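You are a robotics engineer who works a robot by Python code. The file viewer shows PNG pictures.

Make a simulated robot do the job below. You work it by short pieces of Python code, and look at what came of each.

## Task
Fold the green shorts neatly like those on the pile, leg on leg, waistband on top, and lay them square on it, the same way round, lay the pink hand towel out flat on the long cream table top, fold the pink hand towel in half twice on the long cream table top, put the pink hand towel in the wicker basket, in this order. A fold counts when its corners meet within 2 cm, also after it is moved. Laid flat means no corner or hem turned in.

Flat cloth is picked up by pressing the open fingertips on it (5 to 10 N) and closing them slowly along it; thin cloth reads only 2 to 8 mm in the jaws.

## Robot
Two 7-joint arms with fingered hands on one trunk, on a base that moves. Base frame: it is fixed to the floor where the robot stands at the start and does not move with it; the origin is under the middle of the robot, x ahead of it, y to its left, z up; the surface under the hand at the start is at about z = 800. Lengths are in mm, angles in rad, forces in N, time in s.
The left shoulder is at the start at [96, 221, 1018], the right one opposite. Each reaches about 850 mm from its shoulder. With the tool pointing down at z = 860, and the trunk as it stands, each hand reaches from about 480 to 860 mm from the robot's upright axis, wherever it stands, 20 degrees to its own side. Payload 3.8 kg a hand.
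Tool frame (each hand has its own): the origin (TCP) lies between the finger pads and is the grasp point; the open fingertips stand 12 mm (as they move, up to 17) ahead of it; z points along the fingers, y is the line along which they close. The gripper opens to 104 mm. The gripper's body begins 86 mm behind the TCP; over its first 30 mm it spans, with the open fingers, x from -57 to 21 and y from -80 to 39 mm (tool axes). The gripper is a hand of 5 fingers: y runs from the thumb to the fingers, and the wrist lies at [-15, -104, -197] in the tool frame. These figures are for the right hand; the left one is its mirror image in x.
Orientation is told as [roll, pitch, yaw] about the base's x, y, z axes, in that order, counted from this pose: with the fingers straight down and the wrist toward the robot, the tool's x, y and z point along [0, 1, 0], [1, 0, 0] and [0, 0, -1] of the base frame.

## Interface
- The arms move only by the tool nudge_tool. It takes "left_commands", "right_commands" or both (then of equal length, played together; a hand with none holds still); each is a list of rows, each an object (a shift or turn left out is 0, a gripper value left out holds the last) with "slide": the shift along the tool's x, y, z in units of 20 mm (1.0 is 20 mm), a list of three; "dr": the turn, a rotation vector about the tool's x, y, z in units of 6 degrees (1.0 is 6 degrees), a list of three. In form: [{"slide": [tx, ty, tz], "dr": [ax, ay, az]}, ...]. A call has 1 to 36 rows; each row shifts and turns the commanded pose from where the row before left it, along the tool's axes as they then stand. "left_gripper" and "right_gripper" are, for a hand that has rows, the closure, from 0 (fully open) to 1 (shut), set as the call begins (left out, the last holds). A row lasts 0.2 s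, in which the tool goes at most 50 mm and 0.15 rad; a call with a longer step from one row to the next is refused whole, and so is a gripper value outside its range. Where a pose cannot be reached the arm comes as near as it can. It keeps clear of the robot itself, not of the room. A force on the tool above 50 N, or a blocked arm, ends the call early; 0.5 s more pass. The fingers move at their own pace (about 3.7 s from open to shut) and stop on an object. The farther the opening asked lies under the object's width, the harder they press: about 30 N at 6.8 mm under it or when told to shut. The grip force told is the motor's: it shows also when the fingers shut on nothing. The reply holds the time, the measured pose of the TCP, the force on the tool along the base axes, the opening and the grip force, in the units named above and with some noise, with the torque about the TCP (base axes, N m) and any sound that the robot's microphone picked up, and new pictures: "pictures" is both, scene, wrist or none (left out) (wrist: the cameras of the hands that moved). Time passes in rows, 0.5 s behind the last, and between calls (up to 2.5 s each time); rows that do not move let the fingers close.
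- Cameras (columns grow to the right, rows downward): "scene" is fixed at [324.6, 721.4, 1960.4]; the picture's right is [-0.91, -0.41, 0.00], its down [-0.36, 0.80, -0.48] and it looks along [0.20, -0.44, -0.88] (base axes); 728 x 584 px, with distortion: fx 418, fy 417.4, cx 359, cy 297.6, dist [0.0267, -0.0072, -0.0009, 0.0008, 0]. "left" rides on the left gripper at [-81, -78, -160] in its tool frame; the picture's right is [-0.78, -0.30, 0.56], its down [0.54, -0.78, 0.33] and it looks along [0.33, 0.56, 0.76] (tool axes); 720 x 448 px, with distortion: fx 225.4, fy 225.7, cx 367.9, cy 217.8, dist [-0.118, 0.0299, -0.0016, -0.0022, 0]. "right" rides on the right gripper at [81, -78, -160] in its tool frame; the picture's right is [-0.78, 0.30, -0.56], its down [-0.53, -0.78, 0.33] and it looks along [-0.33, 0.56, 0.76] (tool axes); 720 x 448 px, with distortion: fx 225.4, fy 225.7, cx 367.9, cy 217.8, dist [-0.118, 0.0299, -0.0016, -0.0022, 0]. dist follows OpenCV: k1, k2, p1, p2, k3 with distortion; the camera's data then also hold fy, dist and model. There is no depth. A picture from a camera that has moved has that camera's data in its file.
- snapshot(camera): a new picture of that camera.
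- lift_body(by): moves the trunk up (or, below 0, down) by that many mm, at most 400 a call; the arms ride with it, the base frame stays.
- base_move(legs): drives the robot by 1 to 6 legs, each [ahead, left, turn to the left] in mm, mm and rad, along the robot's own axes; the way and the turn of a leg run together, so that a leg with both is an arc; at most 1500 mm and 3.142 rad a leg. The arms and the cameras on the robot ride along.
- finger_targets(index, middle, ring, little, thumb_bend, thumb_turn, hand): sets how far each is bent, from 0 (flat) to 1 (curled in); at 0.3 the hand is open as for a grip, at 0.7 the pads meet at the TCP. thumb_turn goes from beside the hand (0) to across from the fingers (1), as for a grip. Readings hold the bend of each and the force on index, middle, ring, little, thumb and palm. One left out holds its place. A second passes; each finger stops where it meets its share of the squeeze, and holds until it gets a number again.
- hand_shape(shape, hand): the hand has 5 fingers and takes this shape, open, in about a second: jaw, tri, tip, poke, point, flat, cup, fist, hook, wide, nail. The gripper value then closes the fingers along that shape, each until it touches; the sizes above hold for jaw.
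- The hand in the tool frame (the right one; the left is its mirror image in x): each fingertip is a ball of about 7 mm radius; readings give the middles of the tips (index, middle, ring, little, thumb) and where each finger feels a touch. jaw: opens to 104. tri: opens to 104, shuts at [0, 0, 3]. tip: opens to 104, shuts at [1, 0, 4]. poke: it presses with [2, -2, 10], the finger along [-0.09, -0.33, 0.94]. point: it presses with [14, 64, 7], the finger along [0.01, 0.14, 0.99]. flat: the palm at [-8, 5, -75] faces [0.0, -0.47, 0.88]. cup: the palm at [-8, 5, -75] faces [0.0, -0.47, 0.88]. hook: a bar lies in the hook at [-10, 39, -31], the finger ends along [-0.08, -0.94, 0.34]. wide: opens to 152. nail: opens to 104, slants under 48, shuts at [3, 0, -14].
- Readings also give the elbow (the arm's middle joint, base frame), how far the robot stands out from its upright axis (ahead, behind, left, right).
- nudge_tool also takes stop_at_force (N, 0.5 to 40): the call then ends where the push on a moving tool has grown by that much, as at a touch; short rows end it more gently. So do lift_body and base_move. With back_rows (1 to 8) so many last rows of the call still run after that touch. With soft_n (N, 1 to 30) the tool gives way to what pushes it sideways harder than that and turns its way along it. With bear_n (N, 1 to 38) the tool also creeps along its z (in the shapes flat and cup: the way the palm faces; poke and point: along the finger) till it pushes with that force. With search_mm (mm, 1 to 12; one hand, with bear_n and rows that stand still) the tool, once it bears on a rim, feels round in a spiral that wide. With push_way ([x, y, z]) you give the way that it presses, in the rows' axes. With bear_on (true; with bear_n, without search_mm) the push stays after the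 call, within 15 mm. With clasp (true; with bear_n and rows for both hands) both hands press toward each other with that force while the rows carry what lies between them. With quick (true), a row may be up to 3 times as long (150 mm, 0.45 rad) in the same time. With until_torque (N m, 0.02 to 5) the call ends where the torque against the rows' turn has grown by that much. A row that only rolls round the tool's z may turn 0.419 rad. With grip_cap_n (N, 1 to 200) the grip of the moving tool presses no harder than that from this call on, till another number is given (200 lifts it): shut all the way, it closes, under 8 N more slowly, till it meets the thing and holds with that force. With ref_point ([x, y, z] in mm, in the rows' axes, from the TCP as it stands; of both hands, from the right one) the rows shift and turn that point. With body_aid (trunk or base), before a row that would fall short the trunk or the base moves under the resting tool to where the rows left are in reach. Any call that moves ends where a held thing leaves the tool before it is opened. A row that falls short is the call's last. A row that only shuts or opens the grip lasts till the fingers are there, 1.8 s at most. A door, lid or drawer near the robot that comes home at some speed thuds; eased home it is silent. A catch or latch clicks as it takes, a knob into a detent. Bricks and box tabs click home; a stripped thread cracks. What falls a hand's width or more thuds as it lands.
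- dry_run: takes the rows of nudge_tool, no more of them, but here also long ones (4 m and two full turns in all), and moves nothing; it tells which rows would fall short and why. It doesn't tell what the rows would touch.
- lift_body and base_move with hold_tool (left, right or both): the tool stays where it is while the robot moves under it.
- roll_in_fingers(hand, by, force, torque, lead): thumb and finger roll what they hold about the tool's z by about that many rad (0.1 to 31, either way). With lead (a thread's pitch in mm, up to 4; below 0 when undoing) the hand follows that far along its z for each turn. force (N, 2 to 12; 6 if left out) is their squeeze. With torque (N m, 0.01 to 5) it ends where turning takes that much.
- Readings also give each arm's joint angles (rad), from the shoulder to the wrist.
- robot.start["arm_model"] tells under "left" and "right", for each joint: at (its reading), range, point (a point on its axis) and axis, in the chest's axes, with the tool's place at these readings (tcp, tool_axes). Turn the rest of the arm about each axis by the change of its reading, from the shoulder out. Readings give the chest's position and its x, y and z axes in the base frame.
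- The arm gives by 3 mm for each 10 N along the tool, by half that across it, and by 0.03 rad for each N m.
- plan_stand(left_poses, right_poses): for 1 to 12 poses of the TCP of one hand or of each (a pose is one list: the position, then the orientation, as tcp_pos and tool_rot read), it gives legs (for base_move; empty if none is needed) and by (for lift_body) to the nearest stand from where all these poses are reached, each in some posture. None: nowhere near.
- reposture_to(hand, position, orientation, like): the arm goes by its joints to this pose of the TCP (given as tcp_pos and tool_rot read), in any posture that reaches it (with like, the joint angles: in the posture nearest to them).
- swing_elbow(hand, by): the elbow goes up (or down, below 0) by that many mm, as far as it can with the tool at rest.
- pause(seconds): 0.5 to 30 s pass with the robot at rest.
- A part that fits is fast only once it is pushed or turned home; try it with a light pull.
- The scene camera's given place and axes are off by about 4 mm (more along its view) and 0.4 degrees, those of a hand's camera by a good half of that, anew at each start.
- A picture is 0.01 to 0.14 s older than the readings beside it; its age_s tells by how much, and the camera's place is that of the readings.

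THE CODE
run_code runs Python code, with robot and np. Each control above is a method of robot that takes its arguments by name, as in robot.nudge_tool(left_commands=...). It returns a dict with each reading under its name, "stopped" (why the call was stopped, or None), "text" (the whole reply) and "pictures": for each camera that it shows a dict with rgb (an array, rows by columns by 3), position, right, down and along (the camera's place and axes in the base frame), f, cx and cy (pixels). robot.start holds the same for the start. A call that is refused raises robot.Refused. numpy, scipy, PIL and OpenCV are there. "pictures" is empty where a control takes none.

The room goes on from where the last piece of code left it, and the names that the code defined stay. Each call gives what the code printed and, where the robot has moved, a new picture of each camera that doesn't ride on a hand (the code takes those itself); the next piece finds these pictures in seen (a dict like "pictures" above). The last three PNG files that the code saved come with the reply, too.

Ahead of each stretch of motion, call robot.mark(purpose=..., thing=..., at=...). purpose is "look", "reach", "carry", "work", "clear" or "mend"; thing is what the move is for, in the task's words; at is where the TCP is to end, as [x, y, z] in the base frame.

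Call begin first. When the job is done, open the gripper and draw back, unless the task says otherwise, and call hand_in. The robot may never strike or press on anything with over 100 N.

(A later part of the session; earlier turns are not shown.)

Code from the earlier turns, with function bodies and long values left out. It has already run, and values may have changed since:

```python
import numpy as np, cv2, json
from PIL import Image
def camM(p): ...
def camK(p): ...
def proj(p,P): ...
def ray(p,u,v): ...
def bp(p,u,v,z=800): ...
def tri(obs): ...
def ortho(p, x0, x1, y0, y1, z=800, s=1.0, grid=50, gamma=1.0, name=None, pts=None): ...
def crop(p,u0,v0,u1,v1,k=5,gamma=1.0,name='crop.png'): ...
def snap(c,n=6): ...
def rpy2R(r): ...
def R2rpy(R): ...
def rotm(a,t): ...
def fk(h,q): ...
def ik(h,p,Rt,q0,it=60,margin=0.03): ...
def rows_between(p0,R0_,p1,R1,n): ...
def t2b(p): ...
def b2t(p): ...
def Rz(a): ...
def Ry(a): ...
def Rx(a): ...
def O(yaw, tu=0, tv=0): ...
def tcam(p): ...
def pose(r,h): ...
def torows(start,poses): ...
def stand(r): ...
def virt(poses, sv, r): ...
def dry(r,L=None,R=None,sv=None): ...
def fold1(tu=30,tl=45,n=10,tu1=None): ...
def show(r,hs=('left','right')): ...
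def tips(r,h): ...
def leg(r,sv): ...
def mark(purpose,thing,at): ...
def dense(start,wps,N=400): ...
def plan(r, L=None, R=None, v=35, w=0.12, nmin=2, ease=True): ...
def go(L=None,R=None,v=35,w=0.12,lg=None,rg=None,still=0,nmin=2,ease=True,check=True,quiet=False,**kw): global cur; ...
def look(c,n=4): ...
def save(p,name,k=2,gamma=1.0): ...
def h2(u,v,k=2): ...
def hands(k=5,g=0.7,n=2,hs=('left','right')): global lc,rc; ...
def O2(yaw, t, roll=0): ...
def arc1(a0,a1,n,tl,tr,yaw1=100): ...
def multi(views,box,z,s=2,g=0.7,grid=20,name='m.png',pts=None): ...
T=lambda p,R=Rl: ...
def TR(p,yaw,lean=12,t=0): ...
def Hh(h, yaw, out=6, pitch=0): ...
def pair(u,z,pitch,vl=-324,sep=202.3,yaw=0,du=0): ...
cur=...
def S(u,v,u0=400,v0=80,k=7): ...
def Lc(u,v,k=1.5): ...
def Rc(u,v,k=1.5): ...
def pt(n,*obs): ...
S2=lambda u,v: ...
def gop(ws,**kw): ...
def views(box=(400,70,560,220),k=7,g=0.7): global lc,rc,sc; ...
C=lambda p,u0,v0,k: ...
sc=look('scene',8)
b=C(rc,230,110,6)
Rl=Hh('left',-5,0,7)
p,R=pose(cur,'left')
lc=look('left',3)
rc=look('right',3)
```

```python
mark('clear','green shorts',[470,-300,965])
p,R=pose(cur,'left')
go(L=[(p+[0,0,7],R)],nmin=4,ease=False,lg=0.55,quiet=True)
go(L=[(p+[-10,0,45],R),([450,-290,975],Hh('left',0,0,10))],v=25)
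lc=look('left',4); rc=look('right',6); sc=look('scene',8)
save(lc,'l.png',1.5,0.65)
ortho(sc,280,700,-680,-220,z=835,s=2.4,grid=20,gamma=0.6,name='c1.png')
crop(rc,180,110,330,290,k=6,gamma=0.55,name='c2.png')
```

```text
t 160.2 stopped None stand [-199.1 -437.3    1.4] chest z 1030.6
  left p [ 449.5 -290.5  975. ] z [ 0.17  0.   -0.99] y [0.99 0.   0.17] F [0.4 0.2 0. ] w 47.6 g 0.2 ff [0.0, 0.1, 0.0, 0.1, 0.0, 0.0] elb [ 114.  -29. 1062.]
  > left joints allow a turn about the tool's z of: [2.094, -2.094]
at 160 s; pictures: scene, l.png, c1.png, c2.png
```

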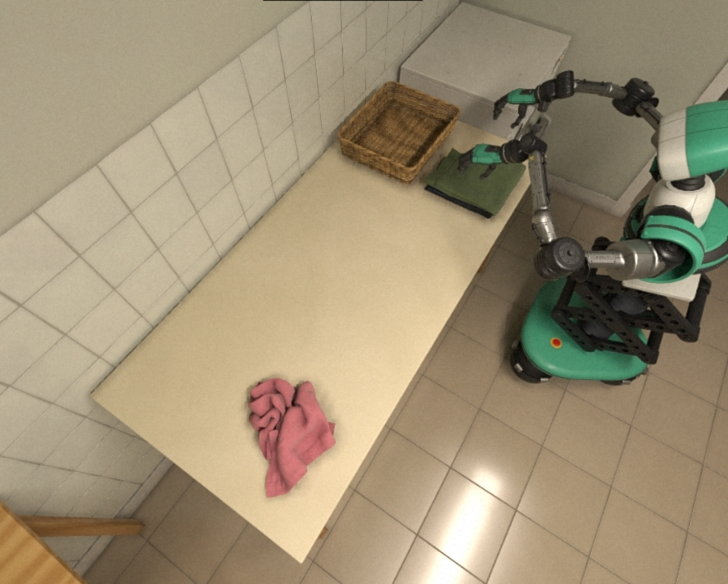

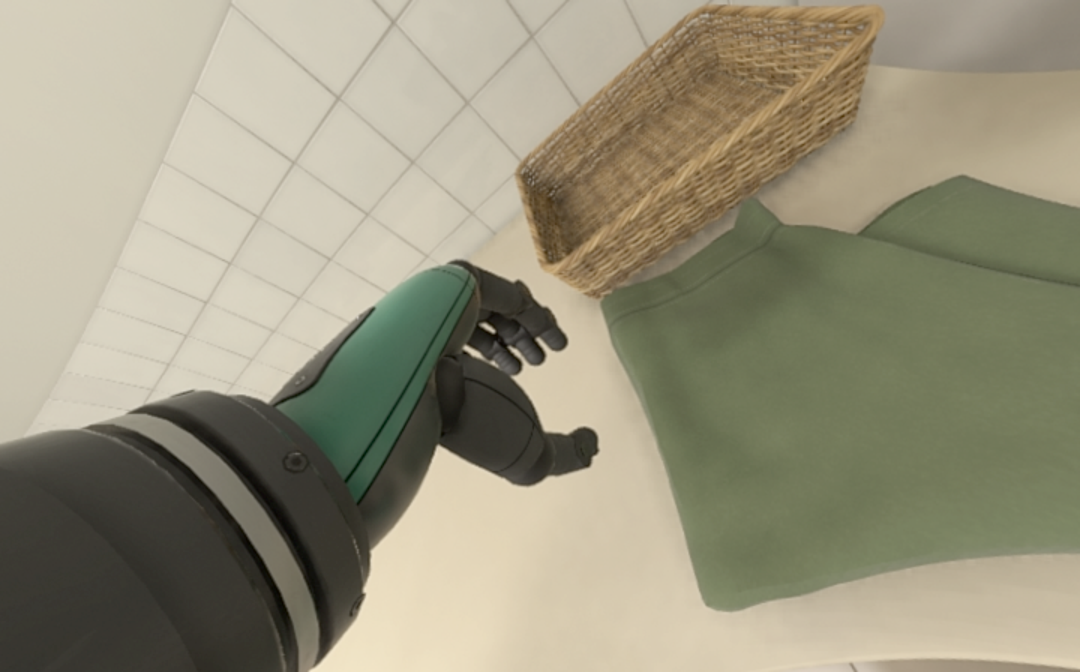

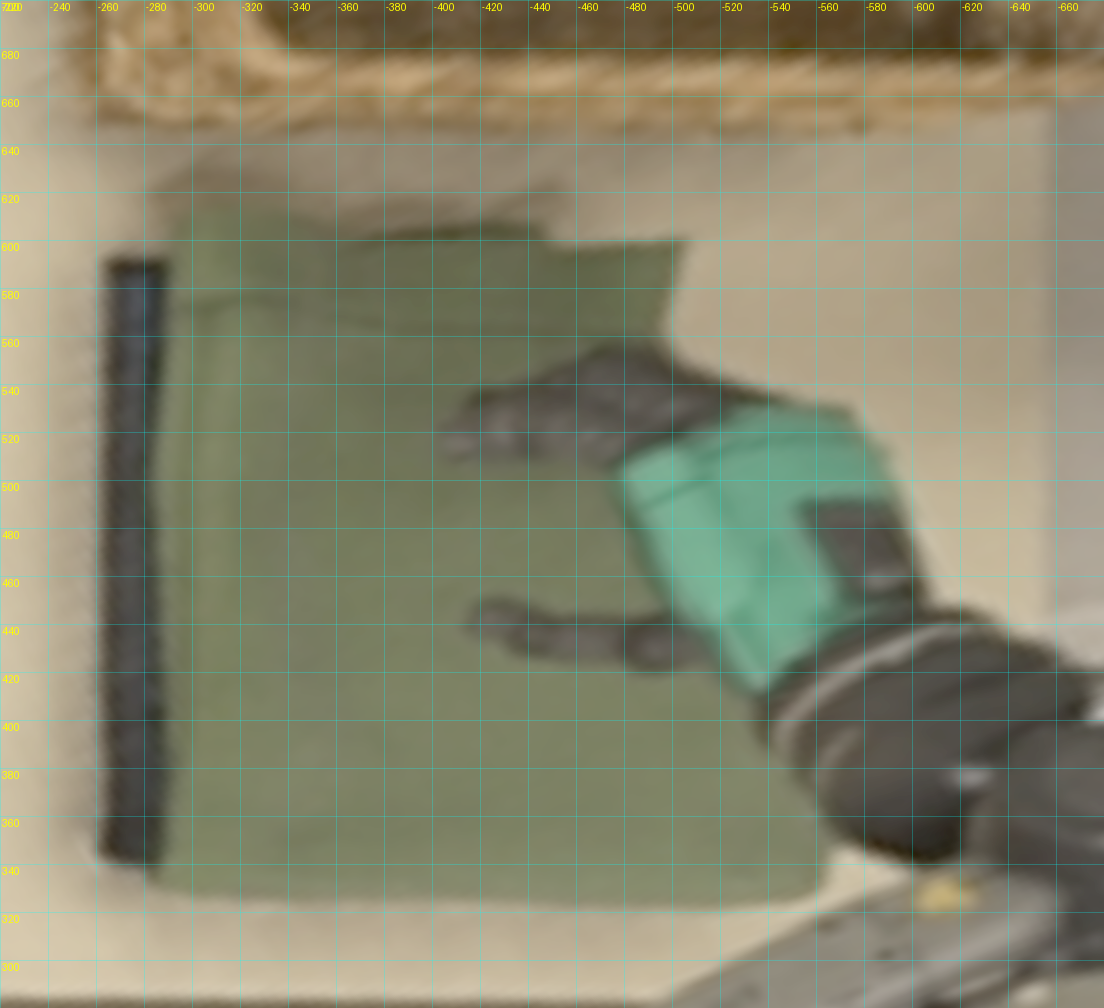

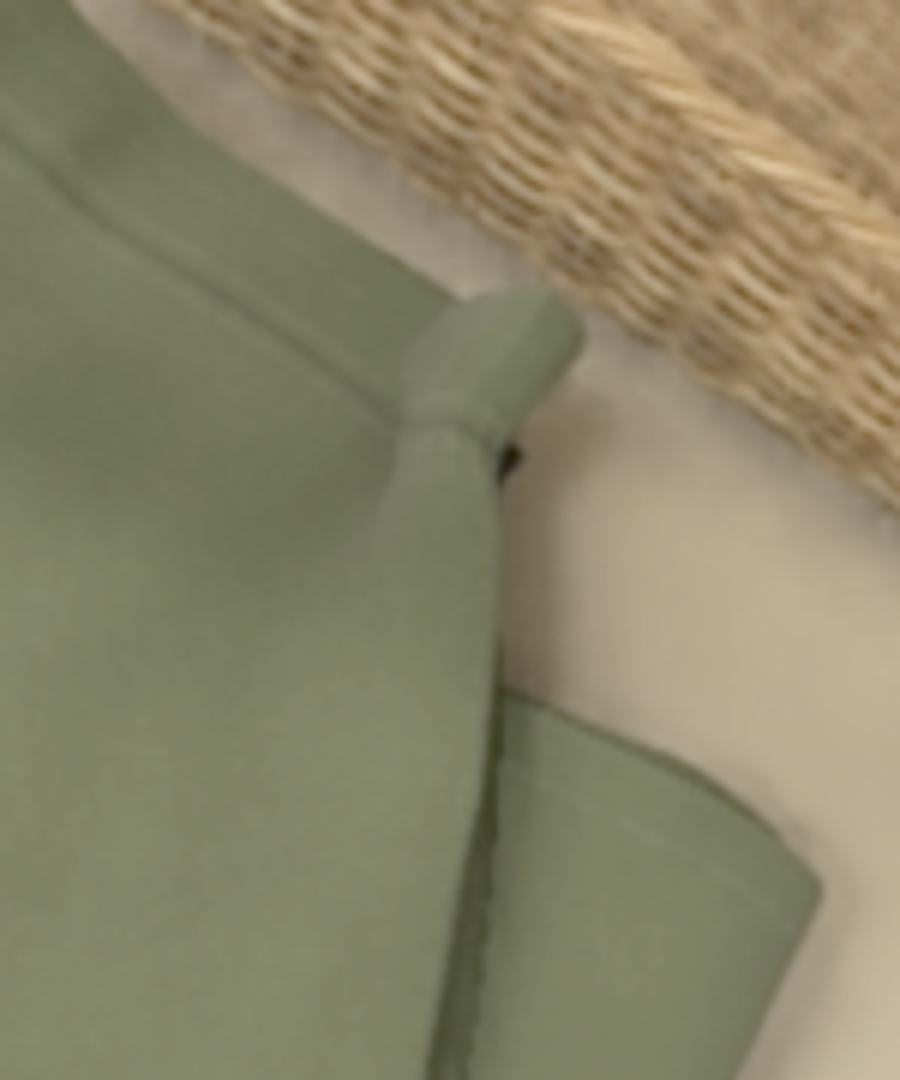

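```python
sT=look('scene',10)
mark('reach','pink hand towel',[500,680,960])
sv=(-150,660,0)
cur=robot.base_move(legs=[leg(cur,sv)]); show(cur)
lc=look('left',6); rc=look('right',6); sc=look('scene',4)
save(lc,'l.png',2,0.9); save(rc,'r.png',2,0.9)
ortho(sT,330,700,490,870,z=815,s=3.2,grid=20,gamma=1.0,name='c2.png')
```

```text
t 165.9 stopped None stand [-146.4  657.7   -0.1] chest z 1030.6
  left p [504.2 785.8 974.8] z [ 0.17 -0.   -0.99] y [ 0.99 -0.02  0.17] F [ 0.2 -0.3 -0.2] w 47.6 g 0.0 ff [0.1, 0.0, 0.1, 0.1, 0.0, 0.0] elb [ 175. 1056. 1062.]
  right p [517.5 486.5 957.9] z [ 0.17 -0.01 -0.98] y [ 0.98 -0.03  0.17] F [-0.4  0.2 -0.2] w 52.3 g 0.1 ff [0.0, 0.1, 0.1, 0.1, 0.0, 0.1] elb [ 172.  246. 1024.]
at 166 s; pictures: scene, l.png, r.png, c2.png
```

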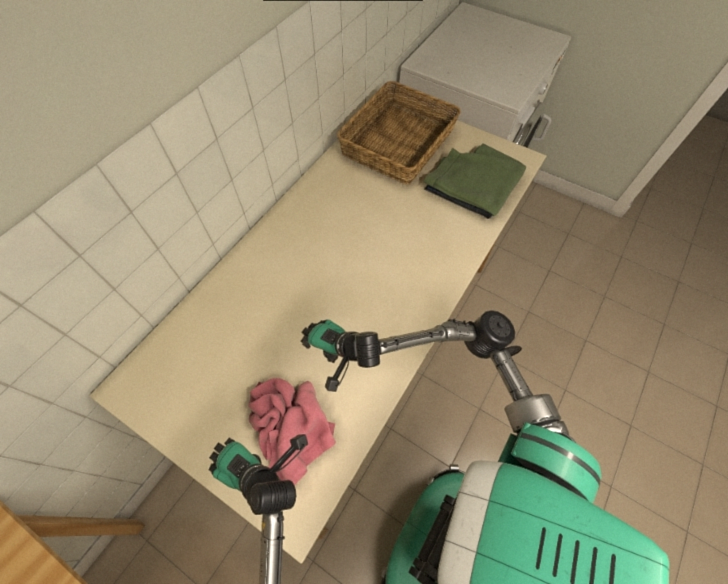

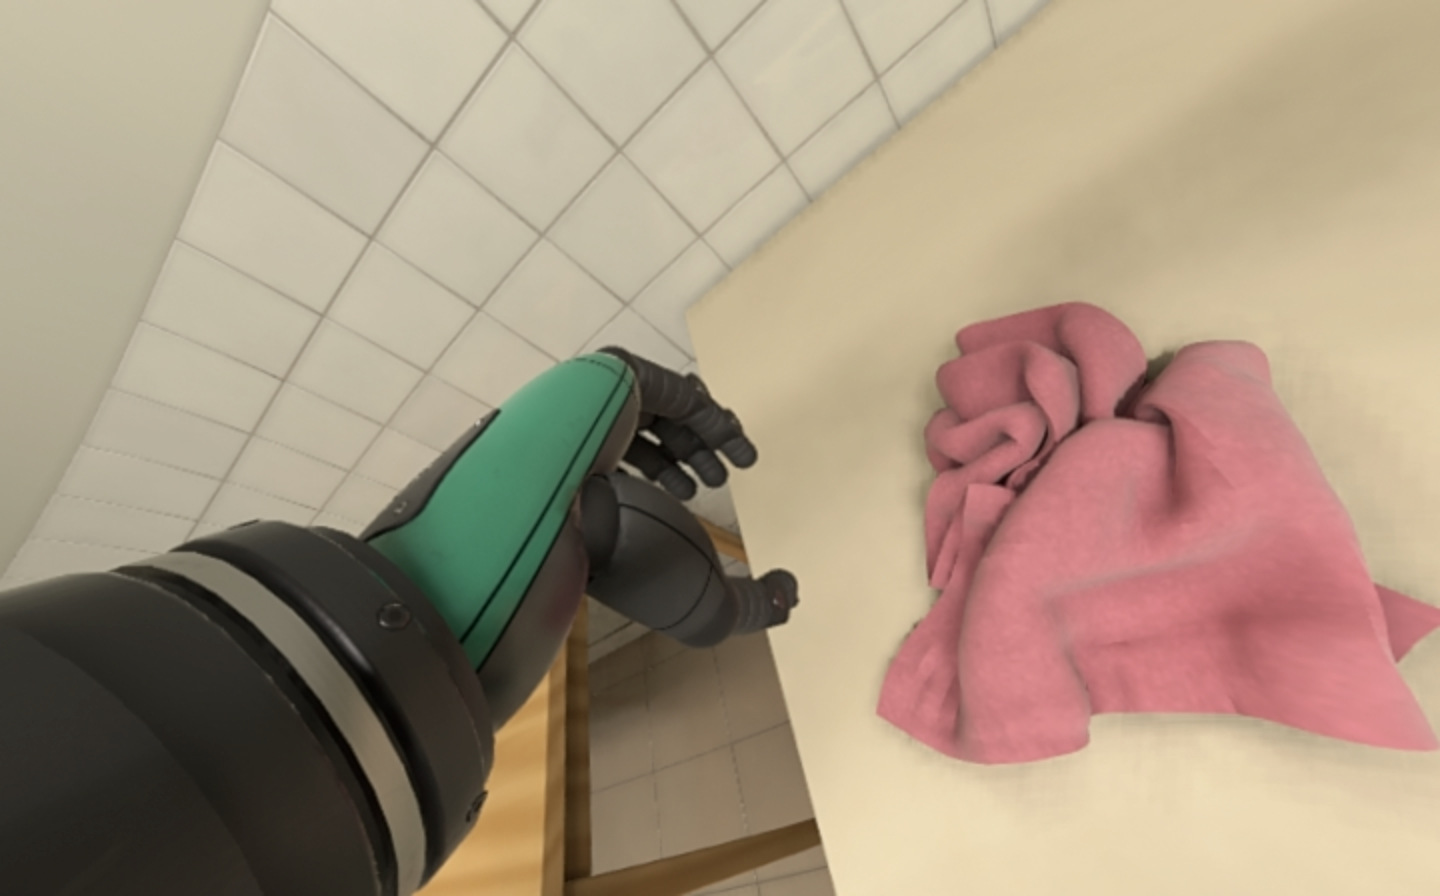

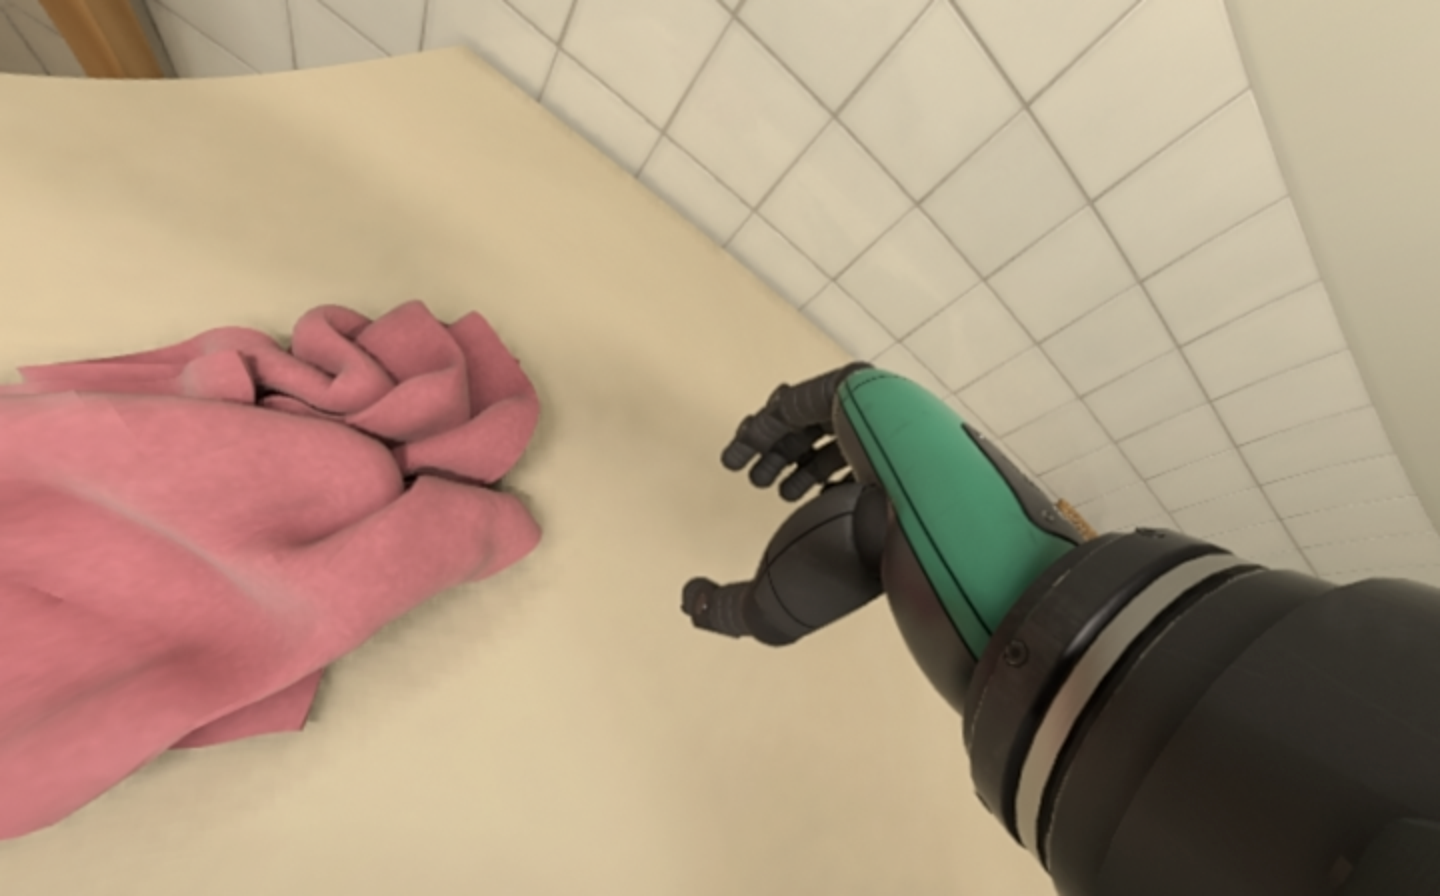

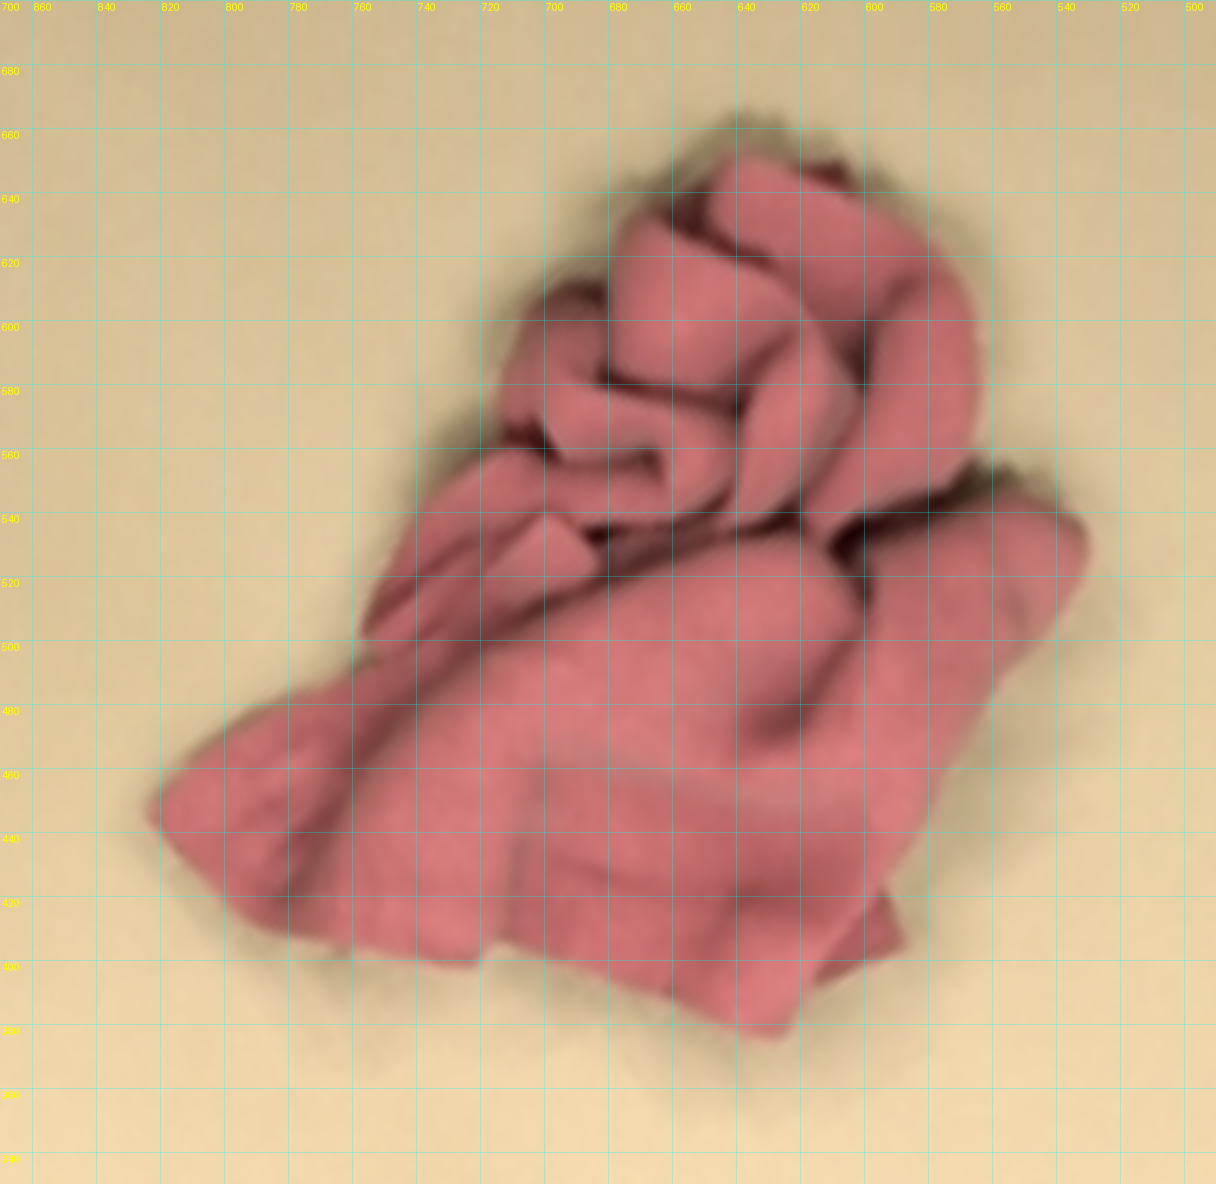

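```python
def enh(p,u0,v0,u1,v1,k,name):
    im=p['rgb'][v0:v1,u0:u1].astype(np.float32)
    im=cv2.resize(im,None,fx=k,fy=k,interpolation=cv2.INTER_CUBIC)
    bl=cv2.GaussianBlur(im,(0,0),k*3); im=np.clip(im+1.5*(im-bl),0,255)
    Image.fromarray(im.astype(np.uint8)).save(name)
lc=look('left',12); rc=look('right',12)
enh(lc,425,140,720,400,5,'c1.png'); enh(rc,0,135,285,430,4,'c2.png')
enh(sT,235,365,350,505,9,'c3.png')
pt('A',(lc,*h2(878,712)),(sT,*proj(sT,[445,824,815])))
pt('B',(rc,*h2(303,729)),(sT,*proj(sT,[405,587,815])))
pt('F',(lc,*h2(1438,748)),(sT,*proj(sT,[375,626,815])))
pt('C',(lc,*h2(930,585)),(rc,*h2(20,368)),(sT,*proj(sT,[500,757,815])))
pt('D',(lc,*h2(968,485)),(rc,*h2(234,350)),(sT,*proj(sT,[540,699,815])))
```

```text
A [444.5 824.1 803.4] [2.9 2.9]
B [405.3 588.1 817.9] [1.1 1.1]
F [371.3 629.6 836.8] [1.2 1.2]
C [497.8 756.1 818.6] [3.3 1.7 1.6]
D [524.4 702.  861.5] [3.5 1.4 2.4]
at 166 s; pictures: c1.png, c2.png, c3.png
```

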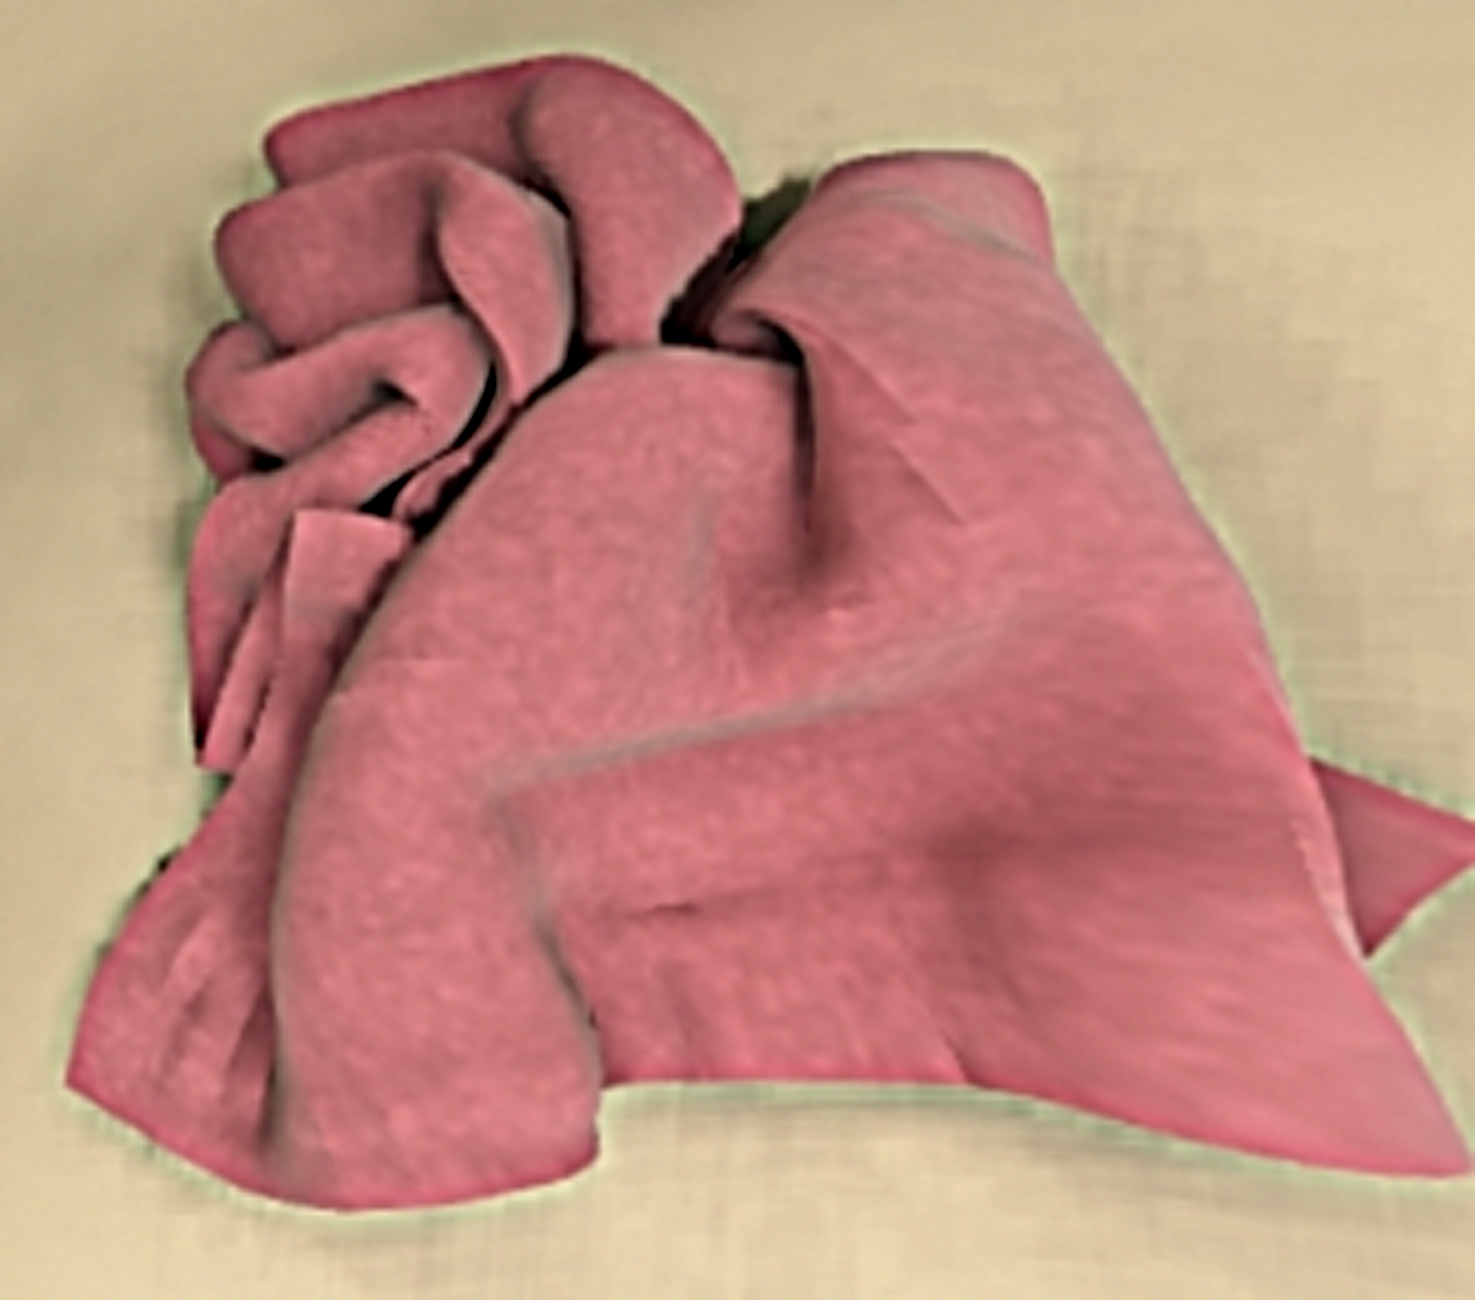

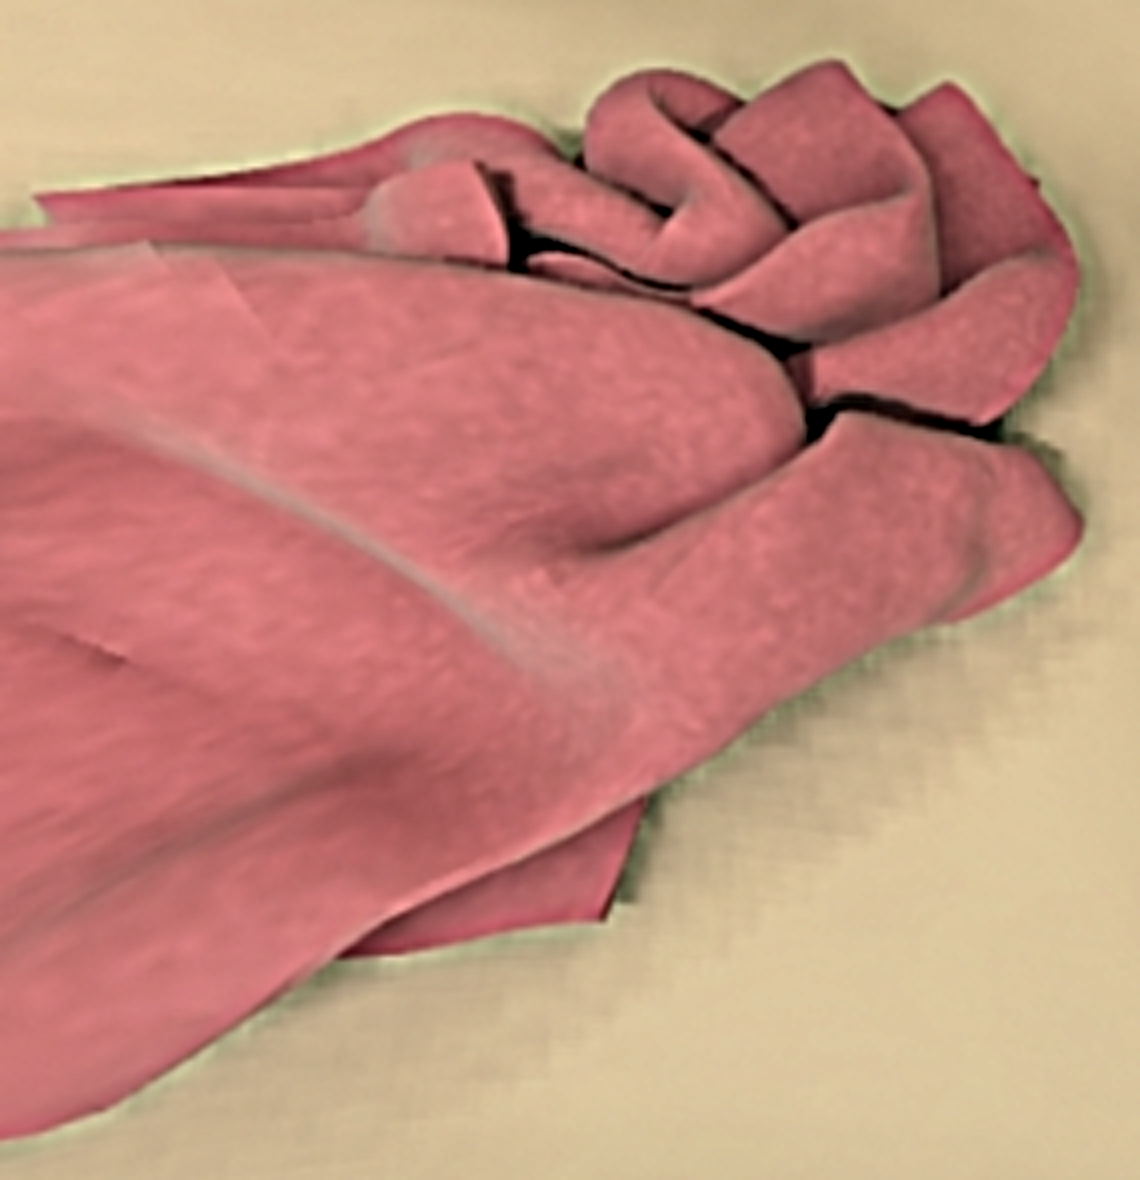

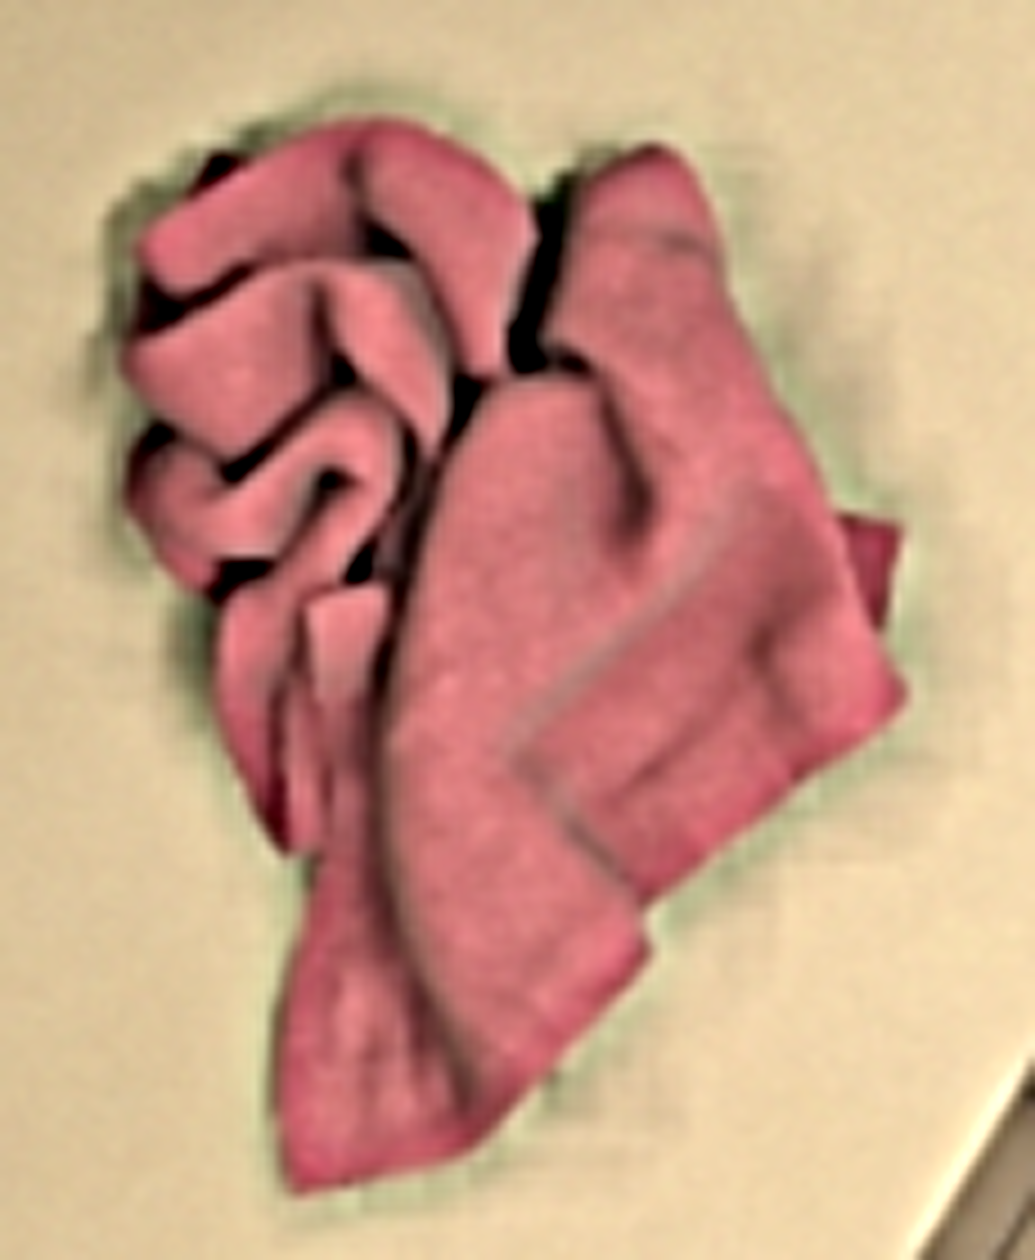

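```python
mark('reach','pink hand towel',[446,812,814])
Rl=O(90)@Rx(-0.5)
go(L=[([465,815,900],O(60)),([446,812,845],Rl)],v=25,w=0.12,lg=0.68)
print(tips(cur,'left').round(1))
lc=look('left',4); save(lc,'l.png',1.5,0.9)
ortho(lc,370,520,730,880,z=805,s=6,grid=10,name='c1.png',pts=tips(cur,'left'))
```

```text
t 169.6 stopped None stand [-146.4  657.8   -0.1] chest z 1030.1
  left p [445.9 812.8 845. ] z [ 0.    0.01 -1.  ] y [-0.    1.    0.01] F [0.3 0.1 0. ] w 32.0 g 0.0 ff [0.0, 0.0, 0.0, 0.0, 0.1, 0.1] elb [ 220.  953. 1098.]
  > left joints allow a turn about the tool's z of: [4.887, -0.873]
[[452.6 835.8 840.7]
 [435.1 836.5 841.6]
 [418.6 837.6 845.5]
 [402.6 838.7 857.3]
 [445.6 789.1 842. ]]
at 170 s; pictures: scene, l.png, c1.png
```

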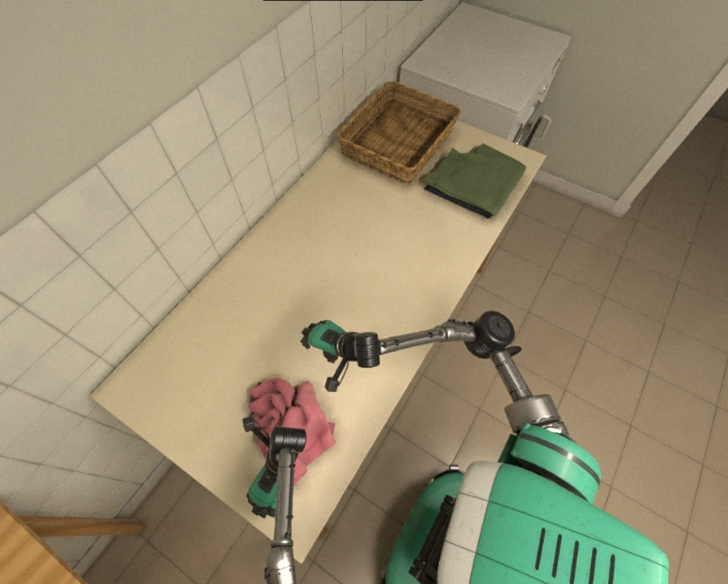

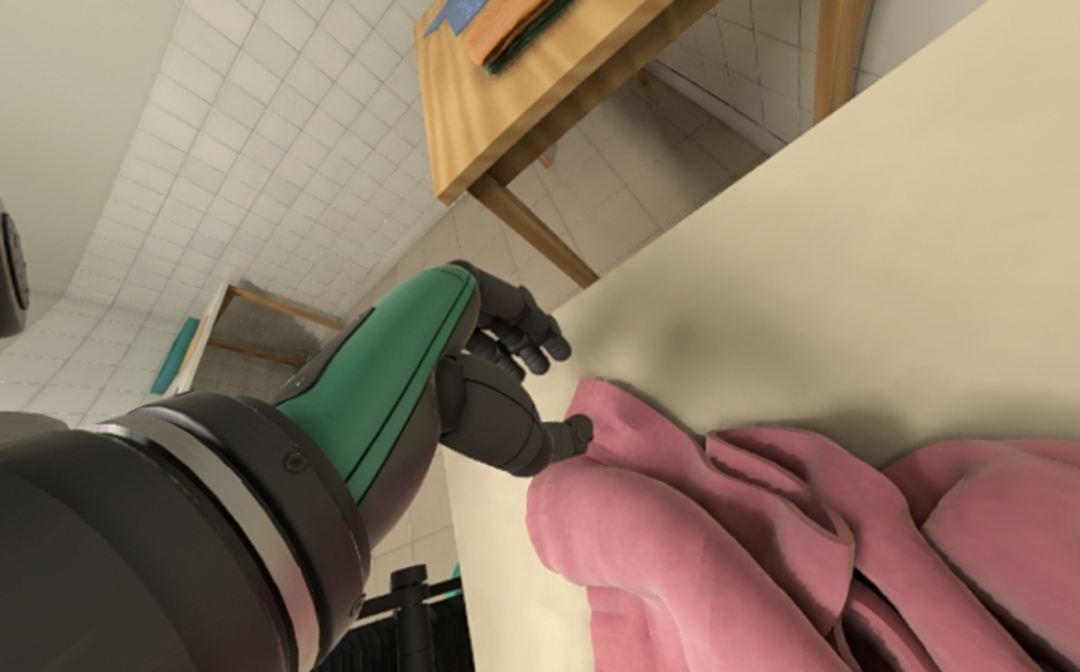

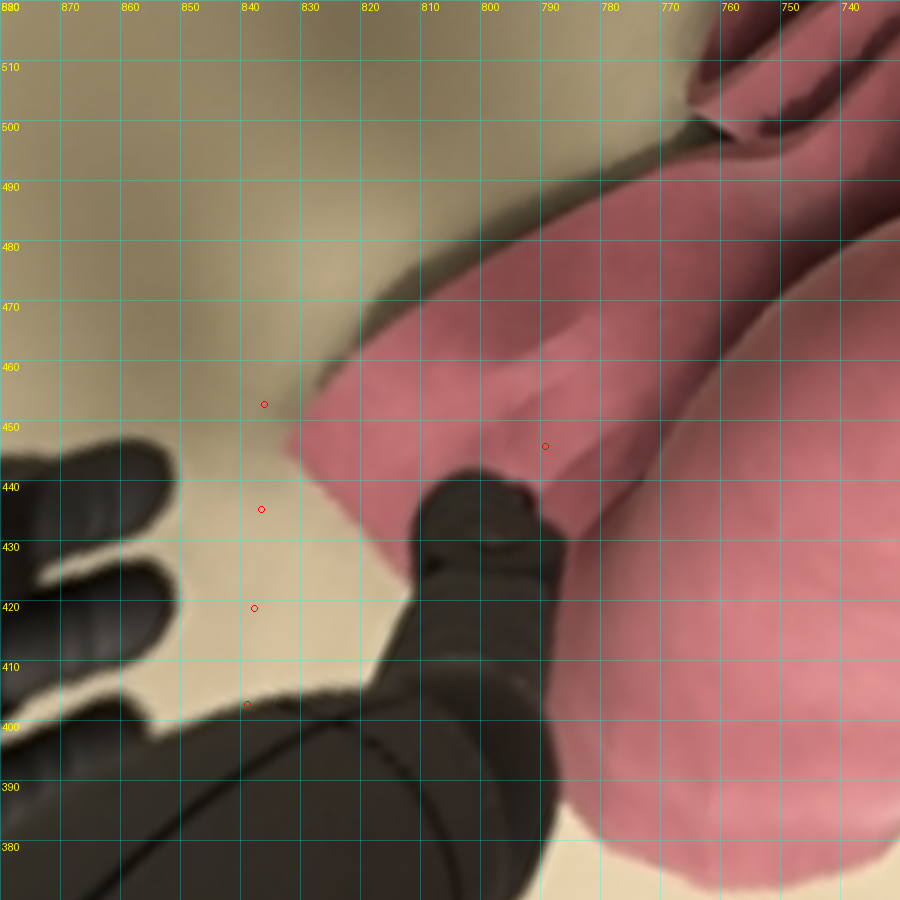

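```python
def pinch(hs,n=7,rows=8,shift=0.0,pre=7):
    global cur
    cur=robot.nudge_tool(**{h+'_commands':[{}]*pre for h in hs},bear_n=n)
    show(cur,hs)
    for h in hs: print(h,tips(cur,h).round(1)[[0,1,4]].tolist())
    cur=robot.nudge_tool(**{h+'_commands':[dict(slide=[0,shift/20/(rows-2),0])]*(rows-2)+[{}]*2 for h in hs},bear_n=n,**{h+'_gripper':1 for h in hs})
    show(cur,hs)
    for h in hs: print(h,cur[h+'_fingertips'])
go(L=[([443,811,821],Rl)],v=10,quiet=True)
pinch(['left'],7,9)
hands(hs=('left',),k=5,g=0.9); Image.open('hands.png').save('h0.png')
p,R=pose(cur,'left')
mark('work','pink hand towel',[470,790,900])
go(L=[(p+[10,-10,75],R)],v=15)
hands(hs=('left',),k=5,g=0.9)
```

```text
t 172.5 stopped None stand [-146.4  657.8   -0.1] chest z 1030.6
  left p [443.8 810.7 813.8] z [ 0.  0. -1.] y [0. 1. 0.] F [0.4 0.4 5.7] w 33.1 g 0.0 ff [0.0, 0.0, 0.0, 0.0, 0.0, 0.0] elb [ 222.  949. 1094.]
  > left_mean force: [0.26, 0.17, 3.55]
  > right_mean force: [-0.04, 0.36, -0.12]
  > left joints allow a turn about the tool's z of: [5.061, -0.698]
left [[450.7, 833.7, 809.4], [433.2, 834.5, 810.3], [443.3, 787.1, 810.9]]
t 176.3 stopped None stand [-146.4  657.8   -0.1] chest z 1030.6
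  left p [443.3 810.5 814.2] z [ 0.01  0.01 -1.  ] y [0.01 1.   0.01] F [ 0.6 -1.3  6.7] w 0.0 g 29.4 ff [0.1, 0.1, 0.0, 0.0, 0.1, 0.1] elb [ 222.  949. 1094.]
  > left_mean force: [0.09, -1.19, 6.6]
  > right_mean force: [0.0, 0.35, -0.07]
  > left joints allow a turn about the tool's z of: [5.061, -0.698]
left [[-6.6, 1.9, 4.1], [7.1, 2.2, 2.4], [28.1, -0.2, 0.4], [43.7, 2.0, -12.1], [0.1, -10.9, 3.6]]
t 178.3 stopped None stand [-146.4  657.8   -0.1] chest z 1029.5
  left p [453.5 801.  885.5] z [ 0.    0.01 -1.  ] y [0.   1.   0.01] F [ 0.1  0.1 -0.4] w 0.0 g 29.6 ff [0.0, 0.0, 0.1, 0.0, 0.0, 0.0] elb [ 214.  931. 1130.]
  > left joints allow a turn about the tool's z of: [4.189, -0.873]
at 178 s; pictures: scene, h0.png, hands.png
```

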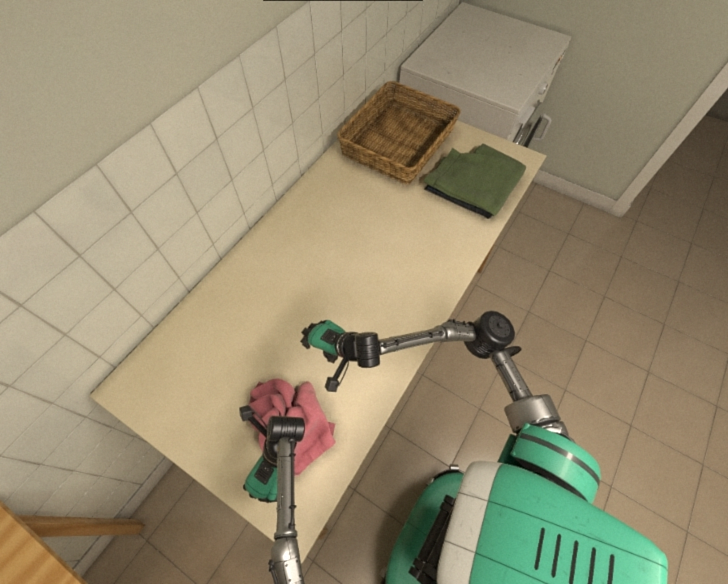

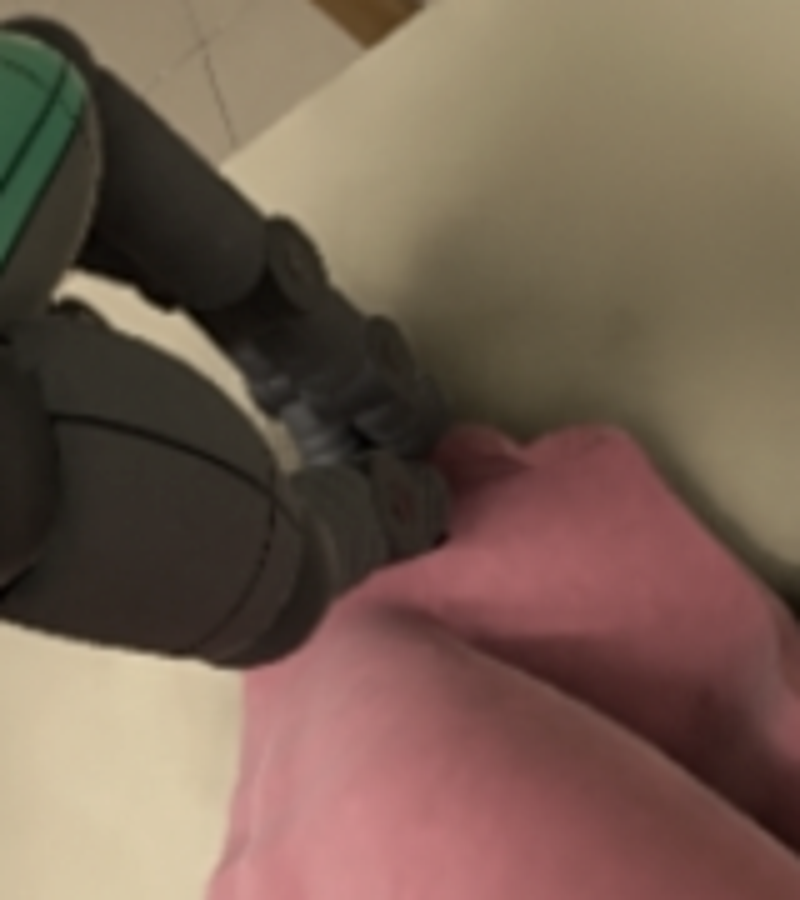

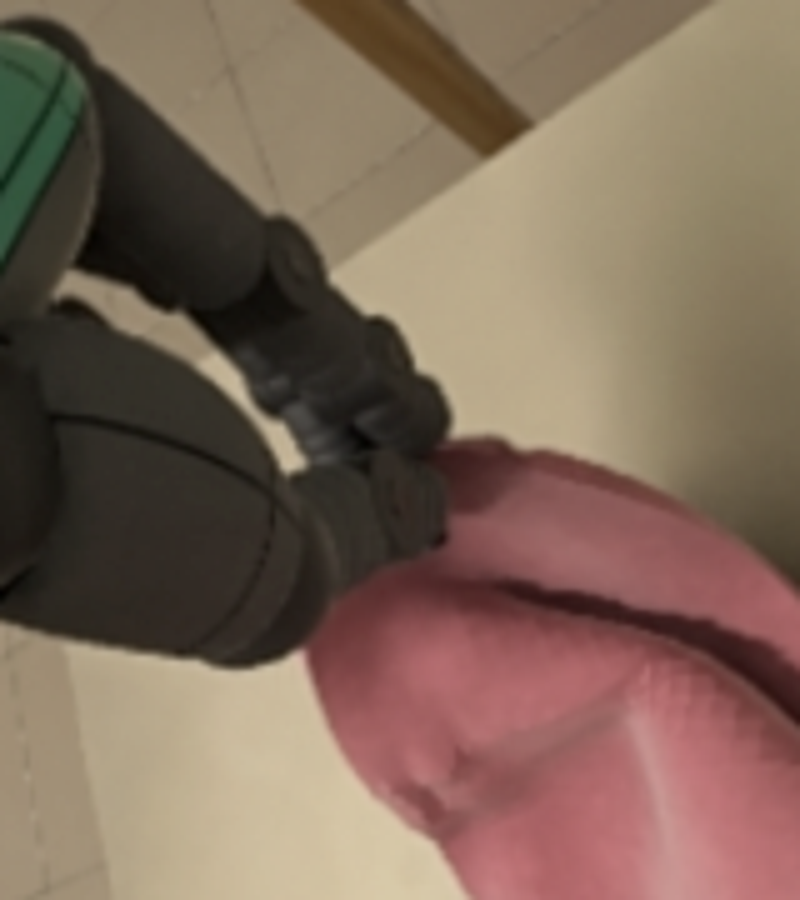

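```python
mark('work','pink hand towel',[520,730,1400])
go(L=[([490,770,1000],O(50)),([520,740,1130],Hh('left',0,0,20))],v=25,w=0.12)
sc=look('scene',3); crop(sc,200,300,400,520,k=4,name='c0.png')
cur=robot.lift_body(by=260); show(cur)
lc=look('left',3); rc=look('right',3); save(lc,'l.png',1.5,0.9); save(rc,'r.png',1.5,0.9)
print(cur['trunk travel left (down, up)'],cur['chest position'],cur['chest axes'])
```

```text
t 181.9 stopped None stand [-146.4  657.9   -0.1] chest z 1030.6
  left p [ 521.4  740.2 1129.6] z [ 0.34 -0.   -0.94] y [ 0.94 -0.    0.34] F [ 0.1  0.1 -0.8] w 0.0 g 29.4 ff [0.0, 0.0, 0.1, 0.0, 0.1, 0.1] elb [ 153.  999. 1190.]
  > left joints allow a turn about the tool's z of: [1.745, -1.571]
t 187.5 stopped None stand [-146.4  657.8   -0.1] chest z 1304.2
  left p [ 522.8  740.1 1389.3] z [ 0.34 -0.01 -0.94] y [0.94 0.   0.34] F [ 0.  -0.1  0. ] w 0.0 g 30.1 ff [0.1, 0.1, 0.0, 0.1, 0.0, 0.0] elb [ 148.  941. 1363.]
  right p [ 518.6  487.4 1217.3] z [ 0.17 -0.01 -0.99] y [ 0.98 -0.02  0.17] F [0.2 0.  0.2] w 52.3 g 0.2 ff [0.0, 0.0, 0.1, 0.1, 0.0, 0.0] elb [ 132.  324. 1241.]
[-374.0, 82.0] [-73.7, 673.2, 1304.2] [[0.9891, -0.146, -0.0205], [0.146, 0.9893, 0.0], [0.0203, -0.003, 0.9998]]
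at 190 s; pictures: scene, c0.png, l.png, r.png
```

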